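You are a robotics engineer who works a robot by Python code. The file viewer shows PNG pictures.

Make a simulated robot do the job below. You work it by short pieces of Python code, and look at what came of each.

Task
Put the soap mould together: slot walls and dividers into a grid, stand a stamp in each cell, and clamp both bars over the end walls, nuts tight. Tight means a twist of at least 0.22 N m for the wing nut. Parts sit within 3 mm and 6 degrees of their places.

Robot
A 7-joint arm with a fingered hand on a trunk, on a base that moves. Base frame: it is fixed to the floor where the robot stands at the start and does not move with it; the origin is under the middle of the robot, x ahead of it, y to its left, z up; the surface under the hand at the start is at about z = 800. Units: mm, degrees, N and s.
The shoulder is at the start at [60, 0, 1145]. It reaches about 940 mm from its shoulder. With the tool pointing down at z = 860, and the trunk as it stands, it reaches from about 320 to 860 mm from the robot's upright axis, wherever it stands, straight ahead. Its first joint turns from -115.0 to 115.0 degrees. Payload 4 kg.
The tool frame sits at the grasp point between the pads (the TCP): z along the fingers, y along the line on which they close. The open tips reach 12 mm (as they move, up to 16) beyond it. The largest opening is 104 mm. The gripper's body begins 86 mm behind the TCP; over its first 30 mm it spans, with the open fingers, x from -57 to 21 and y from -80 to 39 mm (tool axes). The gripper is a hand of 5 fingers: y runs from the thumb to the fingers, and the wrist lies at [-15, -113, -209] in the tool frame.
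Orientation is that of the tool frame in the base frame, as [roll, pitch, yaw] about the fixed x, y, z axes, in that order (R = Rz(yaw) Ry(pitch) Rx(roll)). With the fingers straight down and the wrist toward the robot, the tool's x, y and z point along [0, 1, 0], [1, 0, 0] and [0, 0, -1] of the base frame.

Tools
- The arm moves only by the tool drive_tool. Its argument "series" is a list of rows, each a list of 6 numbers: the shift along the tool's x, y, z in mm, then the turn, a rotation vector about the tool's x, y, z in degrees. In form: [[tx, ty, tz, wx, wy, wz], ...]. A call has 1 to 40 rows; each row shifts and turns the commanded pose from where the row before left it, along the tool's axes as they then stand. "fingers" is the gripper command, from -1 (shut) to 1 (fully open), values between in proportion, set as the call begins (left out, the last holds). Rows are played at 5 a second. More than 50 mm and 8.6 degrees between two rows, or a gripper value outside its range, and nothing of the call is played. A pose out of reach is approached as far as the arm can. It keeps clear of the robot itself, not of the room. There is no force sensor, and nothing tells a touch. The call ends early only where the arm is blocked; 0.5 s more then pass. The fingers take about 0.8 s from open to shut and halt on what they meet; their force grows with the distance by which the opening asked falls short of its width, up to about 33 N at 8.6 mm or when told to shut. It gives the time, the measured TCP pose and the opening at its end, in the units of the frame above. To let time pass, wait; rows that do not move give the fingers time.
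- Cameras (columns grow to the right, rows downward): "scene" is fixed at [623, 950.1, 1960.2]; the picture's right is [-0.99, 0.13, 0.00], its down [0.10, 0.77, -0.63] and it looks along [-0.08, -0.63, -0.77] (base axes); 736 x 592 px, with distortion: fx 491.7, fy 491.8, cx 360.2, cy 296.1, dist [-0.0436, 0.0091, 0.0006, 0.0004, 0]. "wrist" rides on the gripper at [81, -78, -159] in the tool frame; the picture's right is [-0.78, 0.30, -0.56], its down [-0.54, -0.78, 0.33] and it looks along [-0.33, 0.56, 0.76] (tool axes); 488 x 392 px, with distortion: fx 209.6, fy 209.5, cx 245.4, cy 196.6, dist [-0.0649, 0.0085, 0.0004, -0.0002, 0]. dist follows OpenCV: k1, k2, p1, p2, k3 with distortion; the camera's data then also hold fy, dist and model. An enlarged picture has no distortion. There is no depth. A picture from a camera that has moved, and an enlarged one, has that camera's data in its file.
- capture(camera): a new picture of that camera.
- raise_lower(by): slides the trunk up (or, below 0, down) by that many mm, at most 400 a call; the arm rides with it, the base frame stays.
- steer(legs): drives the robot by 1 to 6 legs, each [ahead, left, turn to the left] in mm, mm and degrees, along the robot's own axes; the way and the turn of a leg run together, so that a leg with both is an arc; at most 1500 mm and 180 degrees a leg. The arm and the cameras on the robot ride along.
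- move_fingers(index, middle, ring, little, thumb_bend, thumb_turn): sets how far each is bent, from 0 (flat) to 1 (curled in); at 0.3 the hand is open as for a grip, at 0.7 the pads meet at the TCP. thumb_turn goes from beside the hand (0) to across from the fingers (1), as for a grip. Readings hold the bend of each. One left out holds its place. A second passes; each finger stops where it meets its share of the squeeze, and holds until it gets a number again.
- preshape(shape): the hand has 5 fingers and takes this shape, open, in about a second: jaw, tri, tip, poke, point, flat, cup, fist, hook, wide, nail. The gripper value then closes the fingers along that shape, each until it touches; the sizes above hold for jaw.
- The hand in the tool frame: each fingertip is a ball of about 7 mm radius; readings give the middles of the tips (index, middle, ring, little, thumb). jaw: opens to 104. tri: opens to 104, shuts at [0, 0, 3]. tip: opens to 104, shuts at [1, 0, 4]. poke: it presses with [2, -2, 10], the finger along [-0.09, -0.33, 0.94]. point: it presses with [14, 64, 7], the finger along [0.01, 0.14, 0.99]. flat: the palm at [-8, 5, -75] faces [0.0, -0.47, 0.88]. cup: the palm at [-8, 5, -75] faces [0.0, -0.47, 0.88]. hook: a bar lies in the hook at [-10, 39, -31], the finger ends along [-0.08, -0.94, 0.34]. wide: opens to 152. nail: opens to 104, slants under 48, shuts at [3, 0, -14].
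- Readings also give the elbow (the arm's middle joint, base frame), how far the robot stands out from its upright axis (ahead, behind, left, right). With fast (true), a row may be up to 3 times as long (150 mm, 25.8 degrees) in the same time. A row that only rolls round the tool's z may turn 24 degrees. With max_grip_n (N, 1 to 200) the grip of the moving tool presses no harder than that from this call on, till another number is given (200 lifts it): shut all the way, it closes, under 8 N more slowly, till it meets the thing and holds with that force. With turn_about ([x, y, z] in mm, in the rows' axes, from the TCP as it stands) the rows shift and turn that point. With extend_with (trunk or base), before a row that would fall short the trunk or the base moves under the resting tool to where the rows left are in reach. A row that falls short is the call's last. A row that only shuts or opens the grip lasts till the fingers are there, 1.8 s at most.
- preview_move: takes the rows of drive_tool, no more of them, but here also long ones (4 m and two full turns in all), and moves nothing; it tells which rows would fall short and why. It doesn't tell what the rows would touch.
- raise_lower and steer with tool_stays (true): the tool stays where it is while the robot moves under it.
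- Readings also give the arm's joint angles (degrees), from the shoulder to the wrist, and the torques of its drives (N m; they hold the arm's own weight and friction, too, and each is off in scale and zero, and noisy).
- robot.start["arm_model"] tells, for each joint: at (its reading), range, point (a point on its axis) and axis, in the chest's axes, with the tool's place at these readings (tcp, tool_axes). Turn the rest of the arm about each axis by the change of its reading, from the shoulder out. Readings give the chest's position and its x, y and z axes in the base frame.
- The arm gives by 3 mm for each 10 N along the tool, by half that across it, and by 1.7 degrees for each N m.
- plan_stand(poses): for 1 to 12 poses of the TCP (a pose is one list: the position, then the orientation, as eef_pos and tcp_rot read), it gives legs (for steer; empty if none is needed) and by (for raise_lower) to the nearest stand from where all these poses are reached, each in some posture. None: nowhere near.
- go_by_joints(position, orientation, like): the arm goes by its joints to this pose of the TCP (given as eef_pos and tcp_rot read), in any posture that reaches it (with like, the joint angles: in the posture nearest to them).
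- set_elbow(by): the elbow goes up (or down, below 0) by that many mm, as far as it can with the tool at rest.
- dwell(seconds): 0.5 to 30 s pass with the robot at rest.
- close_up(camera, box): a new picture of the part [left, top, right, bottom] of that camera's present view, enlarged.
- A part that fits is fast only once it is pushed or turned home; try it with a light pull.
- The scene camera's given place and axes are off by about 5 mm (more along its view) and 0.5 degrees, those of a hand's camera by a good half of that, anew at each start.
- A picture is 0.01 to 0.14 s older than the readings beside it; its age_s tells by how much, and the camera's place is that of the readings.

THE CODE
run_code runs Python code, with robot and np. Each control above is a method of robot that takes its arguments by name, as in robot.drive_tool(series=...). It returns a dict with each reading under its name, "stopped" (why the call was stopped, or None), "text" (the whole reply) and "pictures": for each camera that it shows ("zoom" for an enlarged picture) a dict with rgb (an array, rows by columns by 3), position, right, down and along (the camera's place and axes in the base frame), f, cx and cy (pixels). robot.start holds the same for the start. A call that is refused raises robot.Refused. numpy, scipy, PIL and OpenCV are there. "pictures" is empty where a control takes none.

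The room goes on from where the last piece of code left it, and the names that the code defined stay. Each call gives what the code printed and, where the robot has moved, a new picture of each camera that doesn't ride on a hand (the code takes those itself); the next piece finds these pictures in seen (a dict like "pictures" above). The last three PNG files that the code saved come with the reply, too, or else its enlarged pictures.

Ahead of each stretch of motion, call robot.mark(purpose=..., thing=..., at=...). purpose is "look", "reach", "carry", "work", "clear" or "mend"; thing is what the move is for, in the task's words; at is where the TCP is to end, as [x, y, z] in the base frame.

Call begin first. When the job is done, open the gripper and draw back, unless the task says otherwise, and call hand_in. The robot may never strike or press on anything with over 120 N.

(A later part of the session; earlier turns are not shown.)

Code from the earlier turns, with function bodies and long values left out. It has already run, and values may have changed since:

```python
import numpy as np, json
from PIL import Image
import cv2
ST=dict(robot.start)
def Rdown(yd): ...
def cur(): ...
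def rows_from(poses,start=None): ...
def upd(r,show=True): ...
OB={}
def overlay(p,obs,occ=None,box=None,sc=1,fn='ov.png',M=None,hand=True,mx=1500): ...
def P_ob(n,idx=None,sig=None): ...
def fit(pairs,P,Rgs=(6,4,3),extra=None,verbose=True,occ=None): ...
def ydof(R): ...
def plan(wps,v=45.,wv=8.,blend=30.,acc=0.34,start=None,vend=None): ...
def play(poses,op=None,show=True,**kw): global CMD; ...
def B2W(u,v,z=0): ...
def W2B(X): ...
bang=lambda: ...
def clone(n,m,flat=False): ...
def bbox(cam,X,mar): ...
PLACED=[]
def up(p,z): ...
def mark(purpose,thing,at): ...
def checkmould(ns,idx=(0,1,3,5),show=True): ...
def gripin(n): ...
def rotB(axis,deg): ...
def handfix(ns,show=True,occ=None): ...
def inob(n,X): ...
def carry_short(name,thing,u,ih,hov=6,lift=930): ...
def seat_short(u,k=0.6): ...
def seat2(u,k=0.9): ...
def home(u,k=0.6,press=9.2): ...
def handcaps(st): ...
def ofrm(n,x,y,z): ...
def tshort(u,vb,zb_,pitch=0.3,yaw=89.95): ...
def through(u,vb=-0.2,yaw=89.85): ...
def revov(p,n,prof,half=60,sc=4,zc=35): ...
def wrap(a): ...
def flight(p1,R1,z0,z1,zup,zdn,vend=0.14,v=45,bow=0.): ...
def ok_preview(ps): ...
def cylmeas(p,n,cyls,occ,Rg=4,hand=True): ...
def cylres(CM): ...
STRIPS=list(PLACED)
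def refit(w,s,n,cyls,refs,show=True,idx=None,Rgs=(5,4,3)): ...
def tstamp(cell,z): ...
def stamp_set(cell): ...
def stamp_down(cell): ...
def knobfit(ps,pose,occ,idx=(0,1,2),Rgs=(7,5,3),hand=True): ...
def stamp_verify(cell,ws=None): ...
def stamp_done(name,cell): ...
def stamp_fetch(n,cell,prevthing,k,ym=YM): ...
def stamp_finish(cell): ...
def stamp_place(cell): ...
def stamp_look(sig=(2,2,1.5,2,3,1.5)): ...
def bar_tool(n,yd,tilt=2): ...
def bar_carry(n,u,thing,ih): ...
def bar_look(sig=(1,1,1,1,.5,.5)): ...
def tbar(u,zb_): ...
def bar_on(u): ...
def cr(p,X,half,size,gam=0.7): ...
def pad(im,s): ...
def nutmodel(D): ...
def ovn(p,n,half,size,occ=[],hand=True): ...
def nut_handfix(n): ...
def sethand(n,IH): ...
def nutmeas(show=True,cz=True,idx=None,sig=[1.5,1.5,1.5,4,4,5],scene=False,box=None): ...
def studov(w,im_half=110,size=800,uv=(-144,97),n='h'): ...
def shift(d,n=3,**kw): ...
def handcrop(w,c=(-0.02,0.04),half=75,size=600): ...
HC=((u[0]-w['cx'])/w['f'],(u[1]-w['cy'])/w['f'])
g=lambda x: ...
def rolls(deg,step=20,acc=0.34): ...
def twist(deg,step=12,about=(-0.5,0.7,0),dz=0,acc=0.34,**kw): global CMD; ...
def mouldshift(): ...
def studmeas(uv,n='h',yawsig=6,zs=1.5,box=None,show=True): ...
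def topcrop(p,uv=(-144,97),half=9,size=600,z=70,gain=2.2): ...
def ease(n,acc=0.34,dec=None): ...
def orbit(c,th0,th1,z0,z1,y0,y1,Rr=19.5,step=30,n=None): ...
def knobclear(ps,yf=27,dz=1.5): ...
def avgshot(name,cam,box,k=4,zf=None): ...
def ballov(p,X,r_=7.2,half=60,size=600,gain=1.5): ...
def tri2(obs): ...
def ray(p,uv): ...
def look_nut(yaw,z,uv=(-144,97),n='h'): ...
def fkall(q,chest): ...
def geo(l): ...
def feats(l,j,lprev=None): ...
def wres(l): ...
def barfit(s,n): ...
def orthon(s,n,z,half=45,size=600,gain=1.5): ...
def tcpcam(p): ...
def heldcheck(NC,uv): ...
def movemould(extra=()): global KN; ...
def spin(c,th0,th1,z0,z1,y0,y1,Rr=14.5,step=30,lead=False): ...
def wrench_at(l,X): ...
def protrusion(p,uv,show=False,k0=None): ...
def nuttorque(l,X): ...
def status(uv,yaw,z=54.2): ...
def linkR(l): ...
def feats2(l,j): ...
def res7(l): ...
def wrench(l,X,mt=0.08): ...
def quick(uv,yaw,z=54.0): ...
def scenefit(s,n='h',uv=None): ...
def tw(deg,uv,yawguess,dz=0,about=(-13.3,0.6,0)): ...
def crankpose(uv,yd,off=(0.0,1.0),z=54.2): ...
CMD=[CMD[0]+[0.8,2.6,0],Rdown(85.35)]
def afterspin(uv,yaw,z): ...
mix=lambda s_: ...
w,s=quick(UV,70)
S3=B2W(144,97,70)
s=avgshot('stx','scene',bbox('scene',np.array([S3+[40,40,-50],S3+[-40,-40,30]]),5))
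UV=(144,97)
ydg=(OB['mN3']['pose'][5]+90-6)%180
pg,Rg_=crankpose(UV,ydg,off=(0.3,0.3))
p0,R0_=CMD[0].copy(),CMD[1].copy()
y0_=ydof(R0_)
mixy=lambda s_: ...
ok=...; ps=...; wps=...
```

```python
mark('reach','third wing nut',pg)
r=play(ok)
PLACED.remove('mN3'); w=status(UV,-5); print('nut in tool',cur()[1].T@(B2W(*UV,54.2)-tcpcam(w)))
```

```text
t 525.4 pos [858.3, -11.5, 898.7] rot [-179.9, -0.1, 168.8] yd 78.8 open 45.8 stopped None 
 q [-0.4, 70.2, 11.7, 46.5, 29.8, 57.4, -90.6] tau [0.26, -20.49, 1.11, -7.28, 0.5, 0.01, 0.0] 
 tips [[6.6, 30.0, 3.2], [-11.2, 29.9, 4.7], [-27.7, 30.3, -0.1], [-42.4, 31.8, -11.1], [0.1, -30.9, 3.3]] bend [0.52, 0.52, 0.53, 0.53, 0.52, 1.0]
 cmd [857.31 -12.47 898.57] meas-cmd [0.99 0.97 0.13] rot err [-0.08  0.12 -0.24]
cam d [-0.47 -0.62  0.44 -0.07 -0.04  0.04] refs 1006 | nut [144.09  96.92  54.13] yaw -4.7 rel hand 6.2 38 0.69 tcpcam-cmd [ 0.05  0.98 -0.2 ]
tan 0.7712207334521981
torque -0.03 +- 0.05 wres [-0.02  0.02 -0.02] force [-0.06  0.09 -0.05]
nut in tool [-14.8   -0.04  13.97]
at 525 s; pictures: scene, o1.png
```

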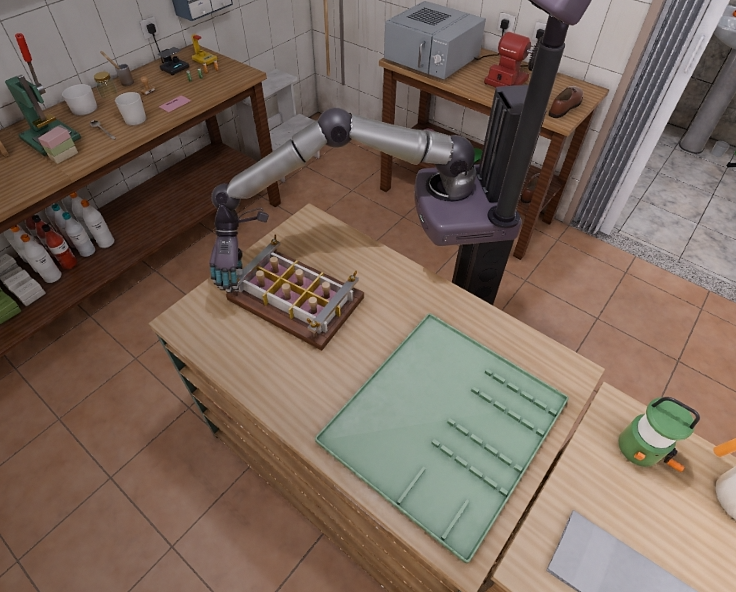

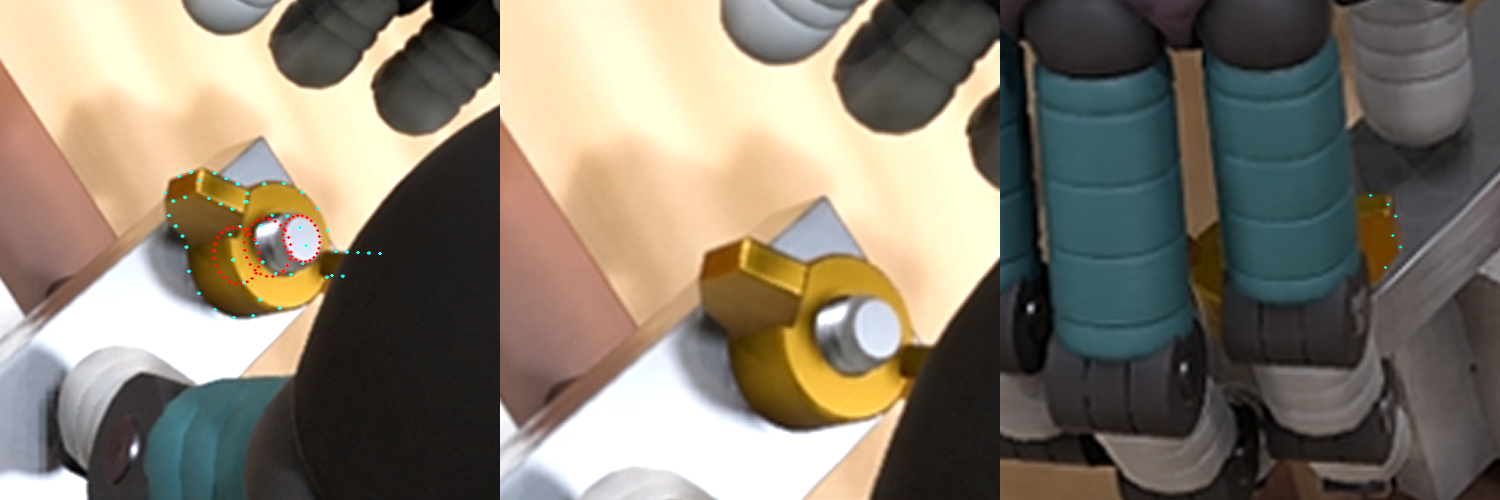

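```python
mark('work','third wing nut',CMD[0])
r=upd(robot.move_fingers(ring=0.72,thumb_bend=0.73),show=False); print(wrench(ST,B2W(*UV,68)),ST['fingertips'][2],ST['fingertips'][4])
w,s=tw(50,UV,-52,dz=-0.3,about=(-14.6,0.4,0))
```

```text
(array([0.74, 2.16, 1.8 ]), np.float64(0.07751588615762853), np.float64(0.0640010207004238)) [-26.7, 5.8, -1.7] [2.0, -2.2, 1.1]
t 529.0 pos [864.2, -2.8, 897.7] rot [179.9, 0.1, 119.4] yd 29.4 open 23.2 stopped None 
 q [-12.5, 58.4, -2.6, 70.1, 40.6, 20.0, -52.5] tau [0.58, -20.43, -0.91, -9.56, 0.28, -2.03, 0.13] 
 tips [[6.6, 30.0, 3.2], [-11.2, 29.9, 4.7], [-26.5, 7.9, -1.4], [-43.9, 31.6, -10.7], [-2.6, -6.8, 1.8]] bend [0.52, 0.52, 0.7, 0.52, 0.69, 1.0]
 cmd [864.28  -2.28 898.87] meas-cmd [-0.08 -0.52 -1.17] rot err [-0.04 -0.14  0.36]
torque 0.25 +- 0.07 (wrist only 0.29) force on nut, tool axes [-2.4  4.2 -0.4]
scene: nut [144.    96.96  54.12] yaw -56.6 rel hand 4.3 29
at 529 s; pictures: scene, o1.png
```

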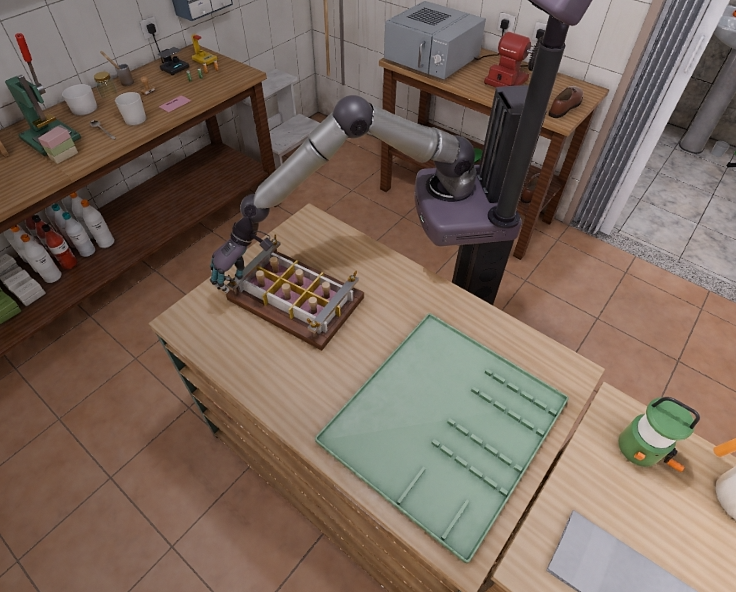

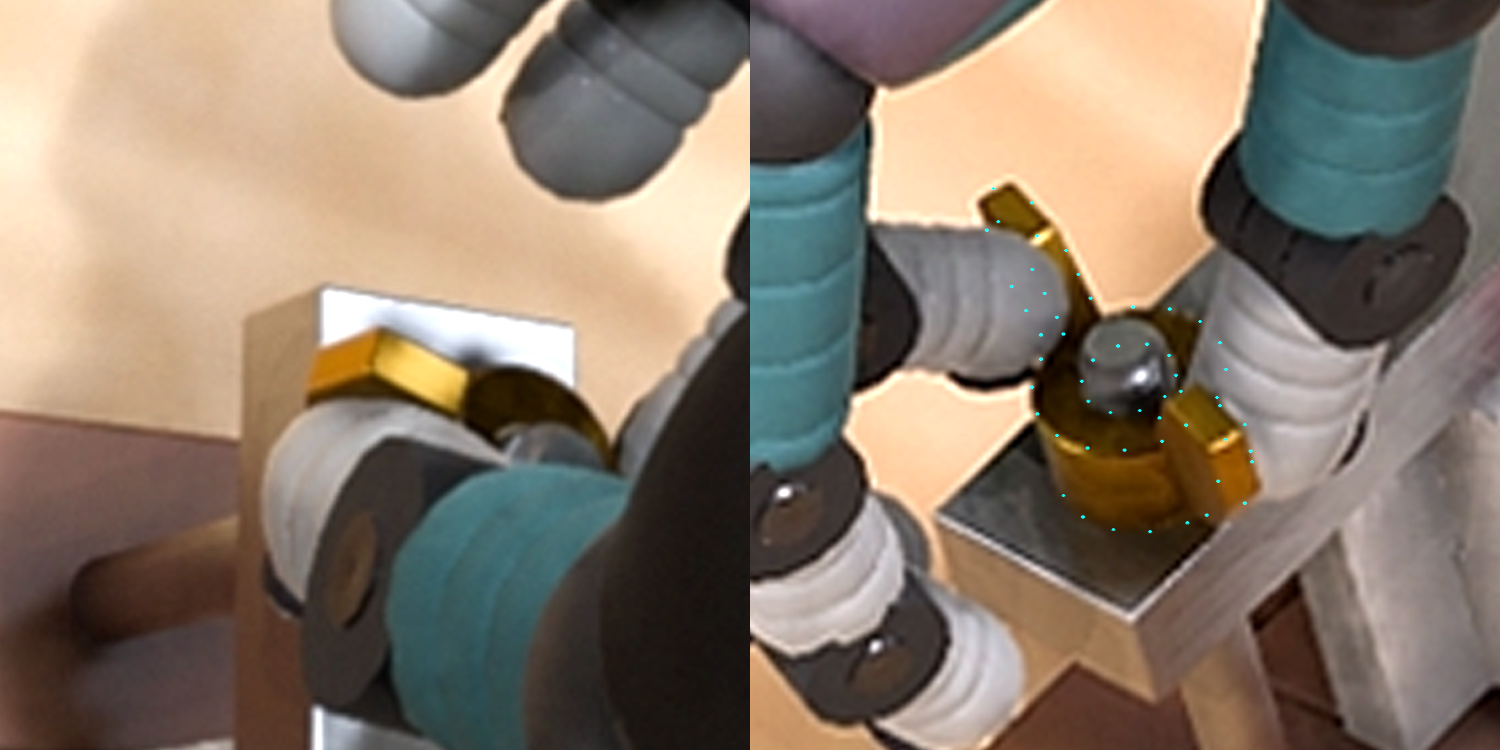

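```python
r=upd(robot.move_fingers(ring=0.79,thumb_bend=0.85),show=False); print(wrench(ST,B2W(*UV,68)),ST['fingertips'][2],ST['fingertips'][4])
w,s=tw(24,UV,-72,about=(-14.6,0.4,0))
```

```text
(array([ 6.41,  0.93, -0.41]), np.float64(0.2298931059362505), np.float64(0.06797473030617937)) [-27.6, 8.6, -0.6] [-2.9, -6.1, 2.4]
t 531.4 pos [869.3, 1.1, 898.7] rot [-180.0, 0.0, 96.0] yd 6.0 open 24.7 stopped None 
 q [-31.0, 61.1, -27.0, 70.9, 42.6, 18.2, -18.3] tau [1.4, -19.12, -3.08, -7.75, 0.27, -2.16, 0.28] 
 tips [[6.6, 30.0, 3.2], [-11.2, 29.9, 4.7], [-27.9, 9.9, -0.8], [-43.9, 31.6, -10.7], [-5.0, -7.9, 2.1]] bend [0.52, 0.52, 0.69, 0.52, 0.69, 1.0]
 cmd [870.04  -0.34 898.87] meas-cmd [-0.74  1.44 -0.17] rot err [-0.    0.    0.96]
torque 0.35 +- 0.07 (wrist only 0.37) force on nut, tool axes [-0.6  4.6  1.1]
scene: nut [143.95  96.89  53.85] yaw -72.3 rel hand 12.6 23
at 531 s; pictures: scene, o1.png
```

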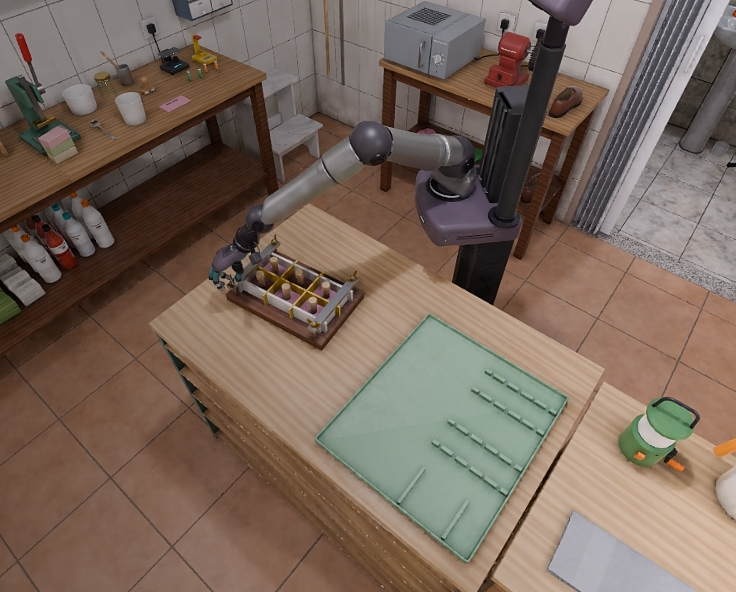

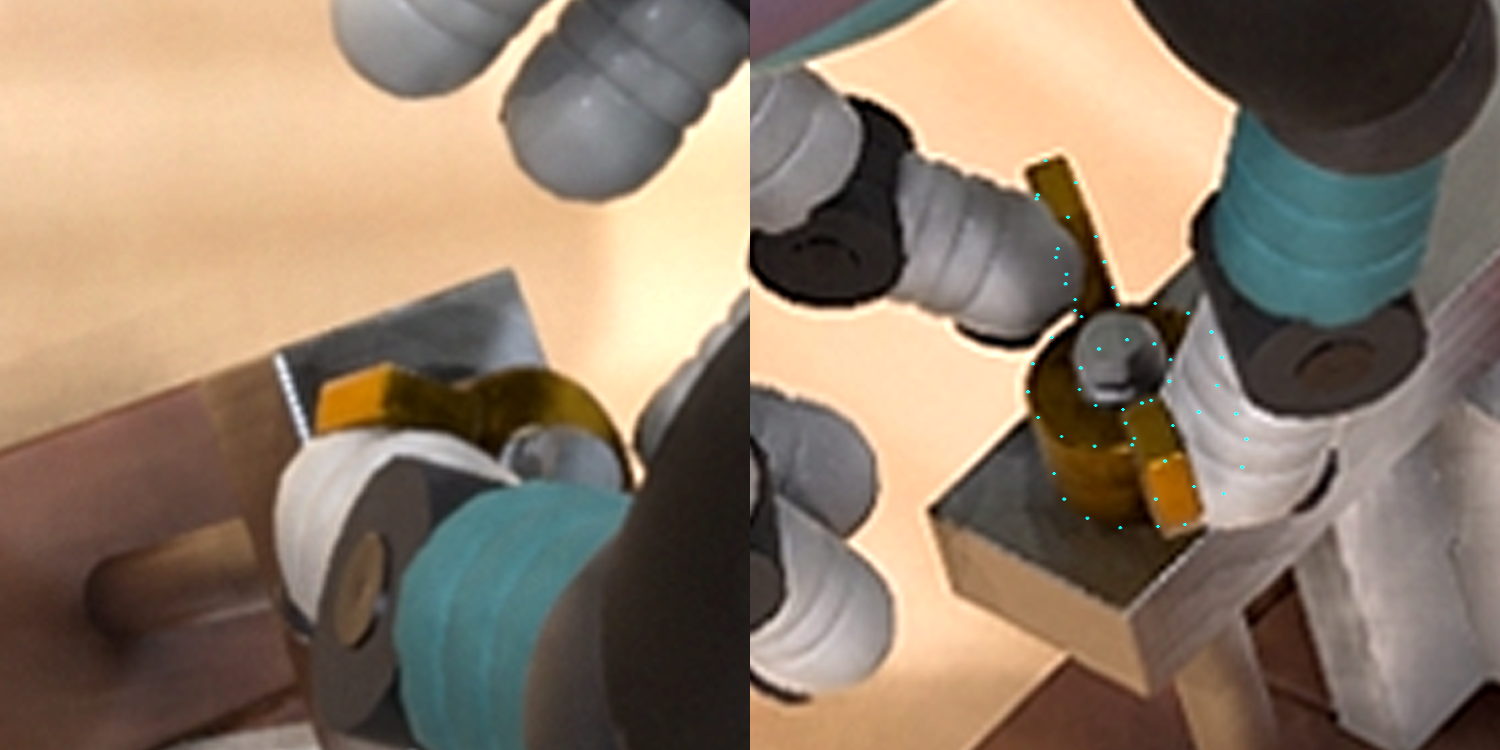

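```python
p0,R0_=CMD[0].copy(),CMD[1].copy(); pend=np.array([800.,-120.,1040.])
mark('clear','third wing nut',pend)
r=play([(p0+[0,0,1],R0_),(p0+[0,0,7],R0_),(p0+[0,0,18],R0_),(p0+[0,0,32],R0_)],op=50); print(wrench(ST,B2W(*UV,68)))
clone('h','mN3'); PLACED.append('mN3')
ps=plan([(up(p0,975),R0_),(pend,R0_)],v=40,blend=40,acc=0.4,vend=0.3); ok_preview(ps)
r=play(ps,fingers=1)
s=mouldshift(); movemould(); print(OB['base']['pose'])
```

```text
t 532.6 pos [869.9, -0.4, 930.0] rot [180.0, -0.2, 95.1] yd 5.1 open 50.6 stopped None 
 q [-32.5, 58.2, -29.6, 71.5, 41.3, 21.2, -15.8] tau [-0.62, -18.29, -2.62, -7.26, 0.03, -0.9, 0.06] 
 tips [[5.7, 33.7, 4.6], [-11.0, 33.2, 4.3], [-27.0, 32.5, 0.3], [-43.1, 33.4, -12.1], [0.6, -32.8, 3.0]] bend [0.5, 0.5, 0.51, 0.51, 0.5, 1.0]
 cmd [870.04  -0.34 930.87] meas-cmd [-0.14 -0.06 -0.87] rot err [0.2  0.02 0.06]
(array([-1.11, -0.21,  0.74]), np.float64(0.062499195253830464), np.float64(0.06896722531085045))
t 534.5 pos [798.1, -119.0, 1039.7] rot [-179.9, -0.2, 95.2] yd 5.2 open 97.2 stopped None 
 q [-24.5, 34.9, -28.3, 91.2, 41.0, 24.1, -32.3] tau [-0.09, -14.36, -1.96, -7.51, 0.09, -0.79, 0.02] 
 tips [[5.6, 58.9, 3.1], [-11.2, 58.6, 4.5], [-27.1, 60.6, 0.1], [-42.1, 54.8, -17.8], [0.4, -58.6, 1.9]] bend [0.3, 0.3, 0.3, 0.32, 0.33, 0.97]
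 cmd [ 800. -120. 1040.] meas-cmd [-1.9  1.  -0.3] rot err [0.19 0.12 0.16]
mould shift [-0.01  0.01  0.01] 579 0.22044501461779217
[698.91   1.17 830.17   0.     0.   -39.1 ]
at 537 s; pictures: scene, 1858_zoom.png, 1859_zoom.png, 1860_zoom.png
```

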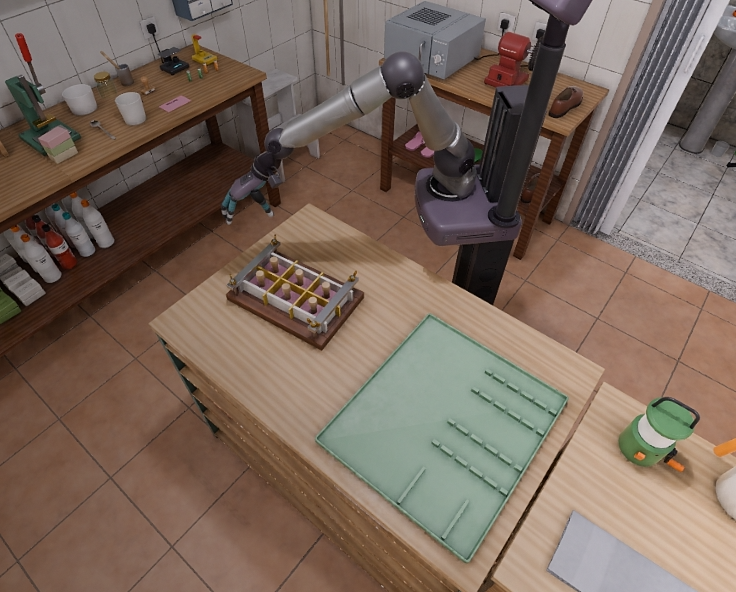

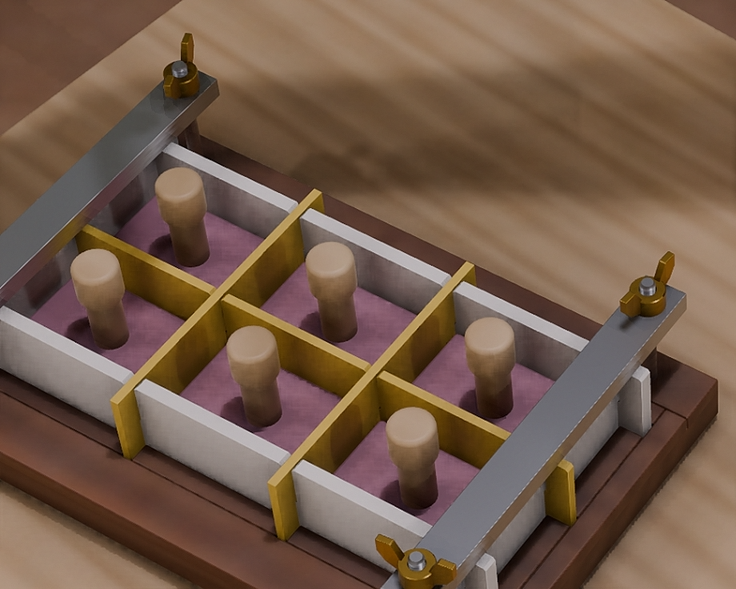

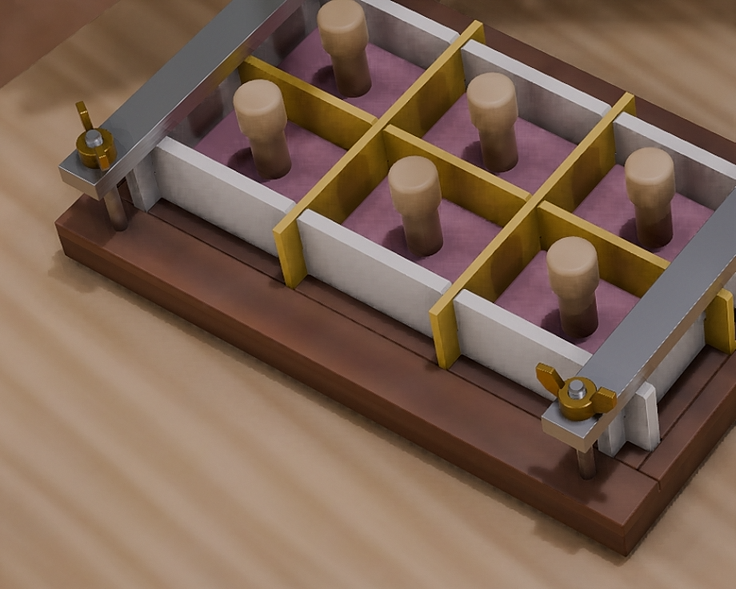

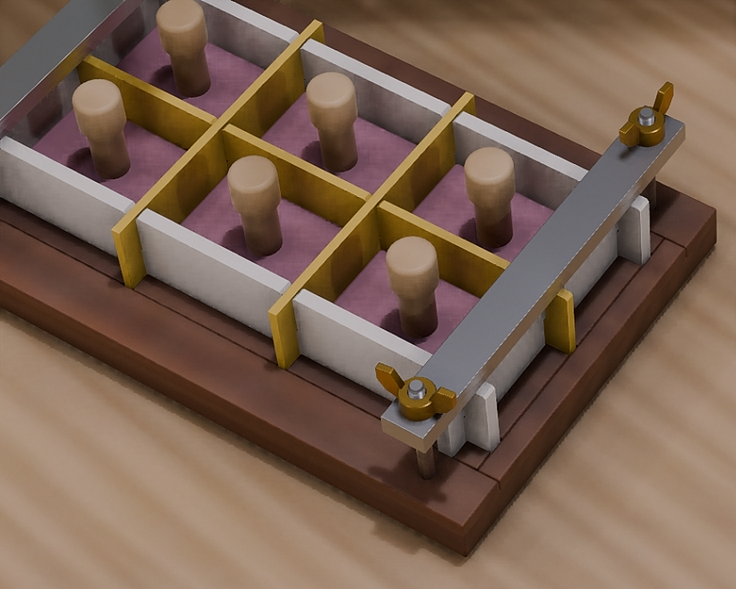

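```python
X=np.array([B2W(a*170,b*125,z) for a in(-1,1) for b in(-1,1) for z in(-30,80)])
s=avgshot('fin','scene',bbox('scene',X,4),k=3); occ=['base']+PLACED
for n in STRIPS:
    clone(n,'tb2'); OB['tb2']['flat']=False
    M,sd=fit({s['name']:['tb2']},P_ob('tb2',[0,1,2,4,5],[1,1,1,1,1,1]),Rgs=(4,3,2),verbose=False,occ={s['name']:['base','tb2']+[m for m in PLACED if m!=n]})
    o=OB['tb2']['pose']; print(n,W2B(o[:3]).round(1),(o[3:]-[0,0,bang()]).round(2),'change',(o[:3]-OB[n]['pose'][:3]).round(2))
barfit(s,'mB1'); barfit(s,'mB2')
for n,uv in(('mN1',(-144,97)),('mN2',(-144,-97)),('mN3',(144,97)),('mN4',(144,-97))): scenefit(s,n,uv)
for n in ['m%d'%i for i in range(1,7)]: print(n,W2B(OB[n]['pose'][:3]).round(1),(OB[n]['pose'][3:]-[0,0,bang()]).round(1))
im=overlay(s,PLACED,occ,sc=1.7,fn=None,mx=1700)
Image.fromarray(g(im)).save('o1.png')
a=robot.start['pictures']['scene']['rgb']; b=robot.capture(camera='scene')['pictures']['scene']['rgb']
dd=np.abs(cv2.GaussianBlur(a,(0,0),1).astype(int)-cv2.GaussianBlur(b,(0,0),1).astype(int)).max(2)
Image.fromarray(np.hstack([a,b,np.dstack([np.clip(dd*4,0,255).astype(np.uint8)]*3)])).save('o2.png')
```

```text
mL3 [  0.  -66.7  42. ] [ 0.    0.05 -0.07] change [ 0.51 -0.31 -0.16]
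mL2 [-0.1  0.1 42.2] [ 0.    0.04 -0.02] change [ 0.29 -0.14  0.04]
mL1 [-0.1 66.4 42.1] [ 0.    0.4  -0.26] change [ 0.12 -0.34 -0.04]
mW1 [144.2  -0.   42. ] [ 0.    0.14 89.84] change [ 0.37  0.04 -0.  ]
mW2 [-143.1   -0.1   42. ] [ 0.    0.06 89.88] change [ 0.59 -0.04 -0.  ]
mY2 [47.4 -0.1 42.1] [ 0.    0.04 89.94] change [0.14 0.02 0.05]
mY1 [-47.4   0.1  42. ] [ 0.   -0.02 90.  ] change [ 0.38  0.09 -0.03]
   fin tb2 172 / 175 med|r| 0.51
mB1 [144.55   0.72  54.28] [ 0.   -0.19 50.76] ends z [144.79  97.72  54.61] [144.31 -96.28  53.95]
   fin tb2 182 / 182 med|r| 0.66
mB2 [-144.17   -1.02   54.14] [ 0.    0.01 50.78] ends z [-143.98   95.98   54.12] [-144.36  -98.02   54.15]
scene: nut [-143.86   97.08   54.27] yaw -32.9 rel hand 52.1 48
scene: nut [-143.82  -96.93   53.95] yaw -133.2 rel hand -48.3 49
scene: nut [143.95  96.88  53.68] yaw -71.4 rel hand 13.5 40
scene: nut [144.04 -96.96  53.72] yaw 72.6 rel hand -22.4 43
m1 [ 95.  -32.6   0. ] [0. 0. 0.]
m2 [95.  32.4  0. ] [  0.   0. 180.]
m3 [ -0.2 -32.6   0. ] [  0.   0. 180.]
m4 [-0.2 32.4  0. ] [  0.   0. 180.]
m5 [-95.2 -32.6   0. ] [  0.   0. 180.]
m6 [-95.6  32.3   0. ] [  0.   0. 180.]
at 549 s; pictures: o1.png
```

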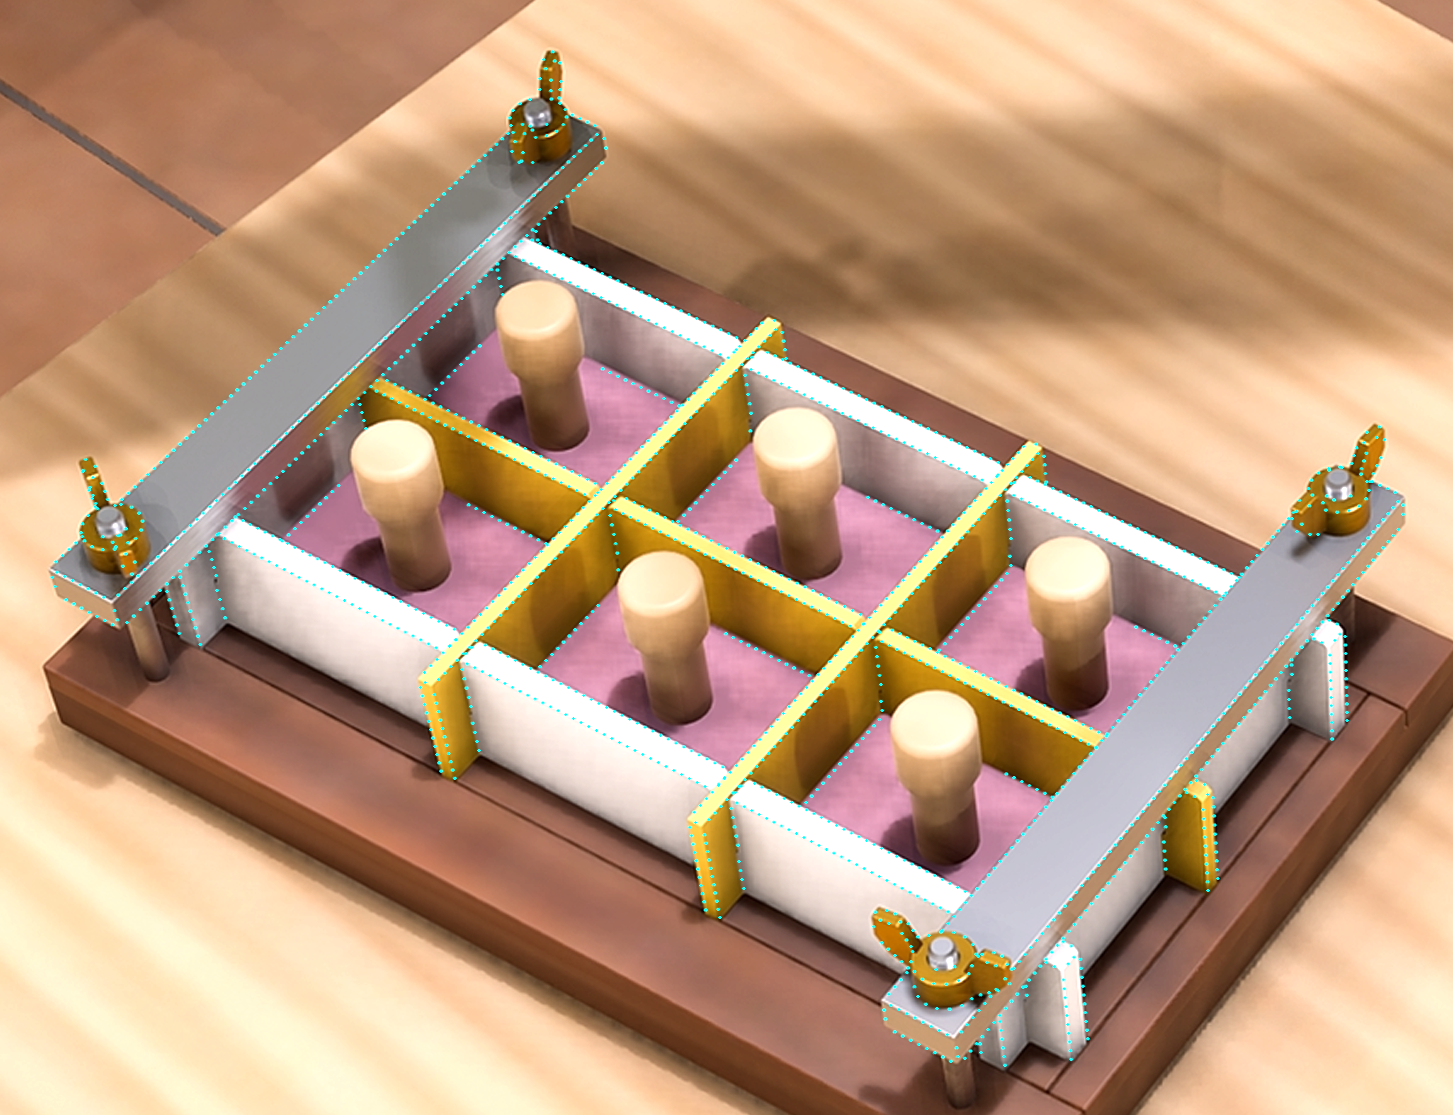

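```python
Image.fromarray(np.vstack([np.hstack([a,b]),np.hstack([np.dstack([np.clip(dd*4,0,255).astype(np.uint8)]*3),(a//2+b//2)])])).save('o3.png')
print(ST['opening'],ST['eef_pos'])
```

```text
97.2 [798.1, -119.0, 1039.7]
at 549 s; pictures: o3.png
```

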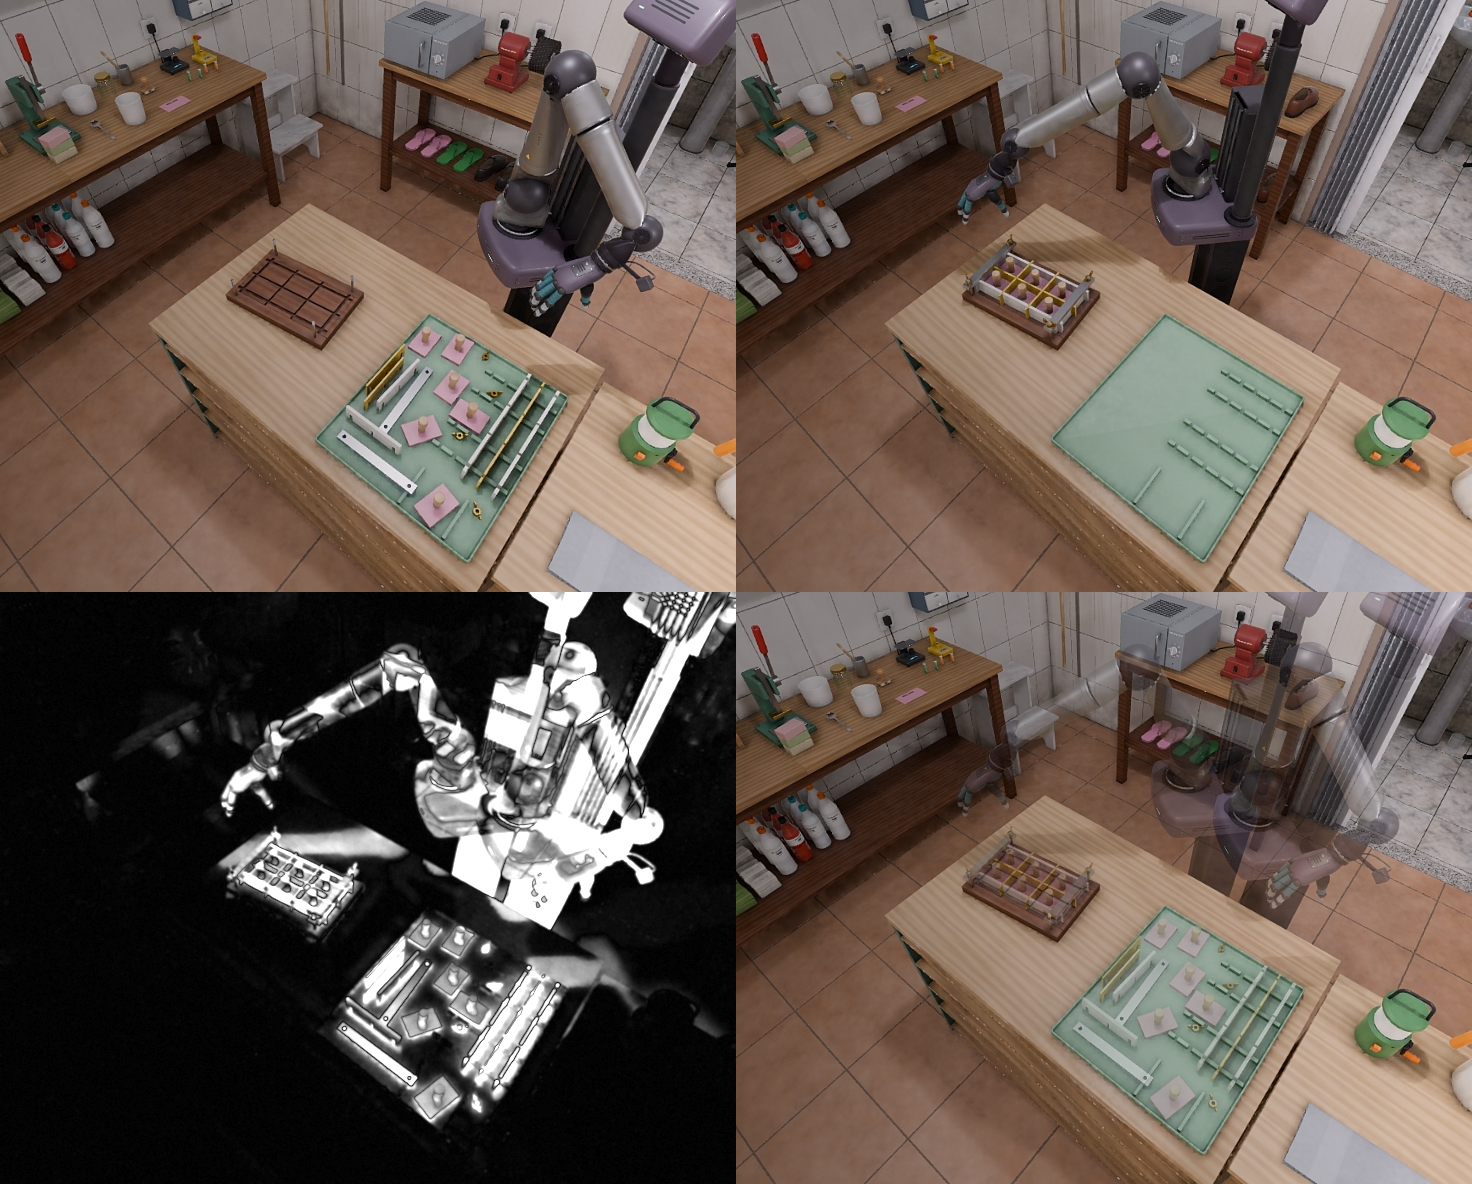

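Request:
hand_in()

```text
Handed in.
```

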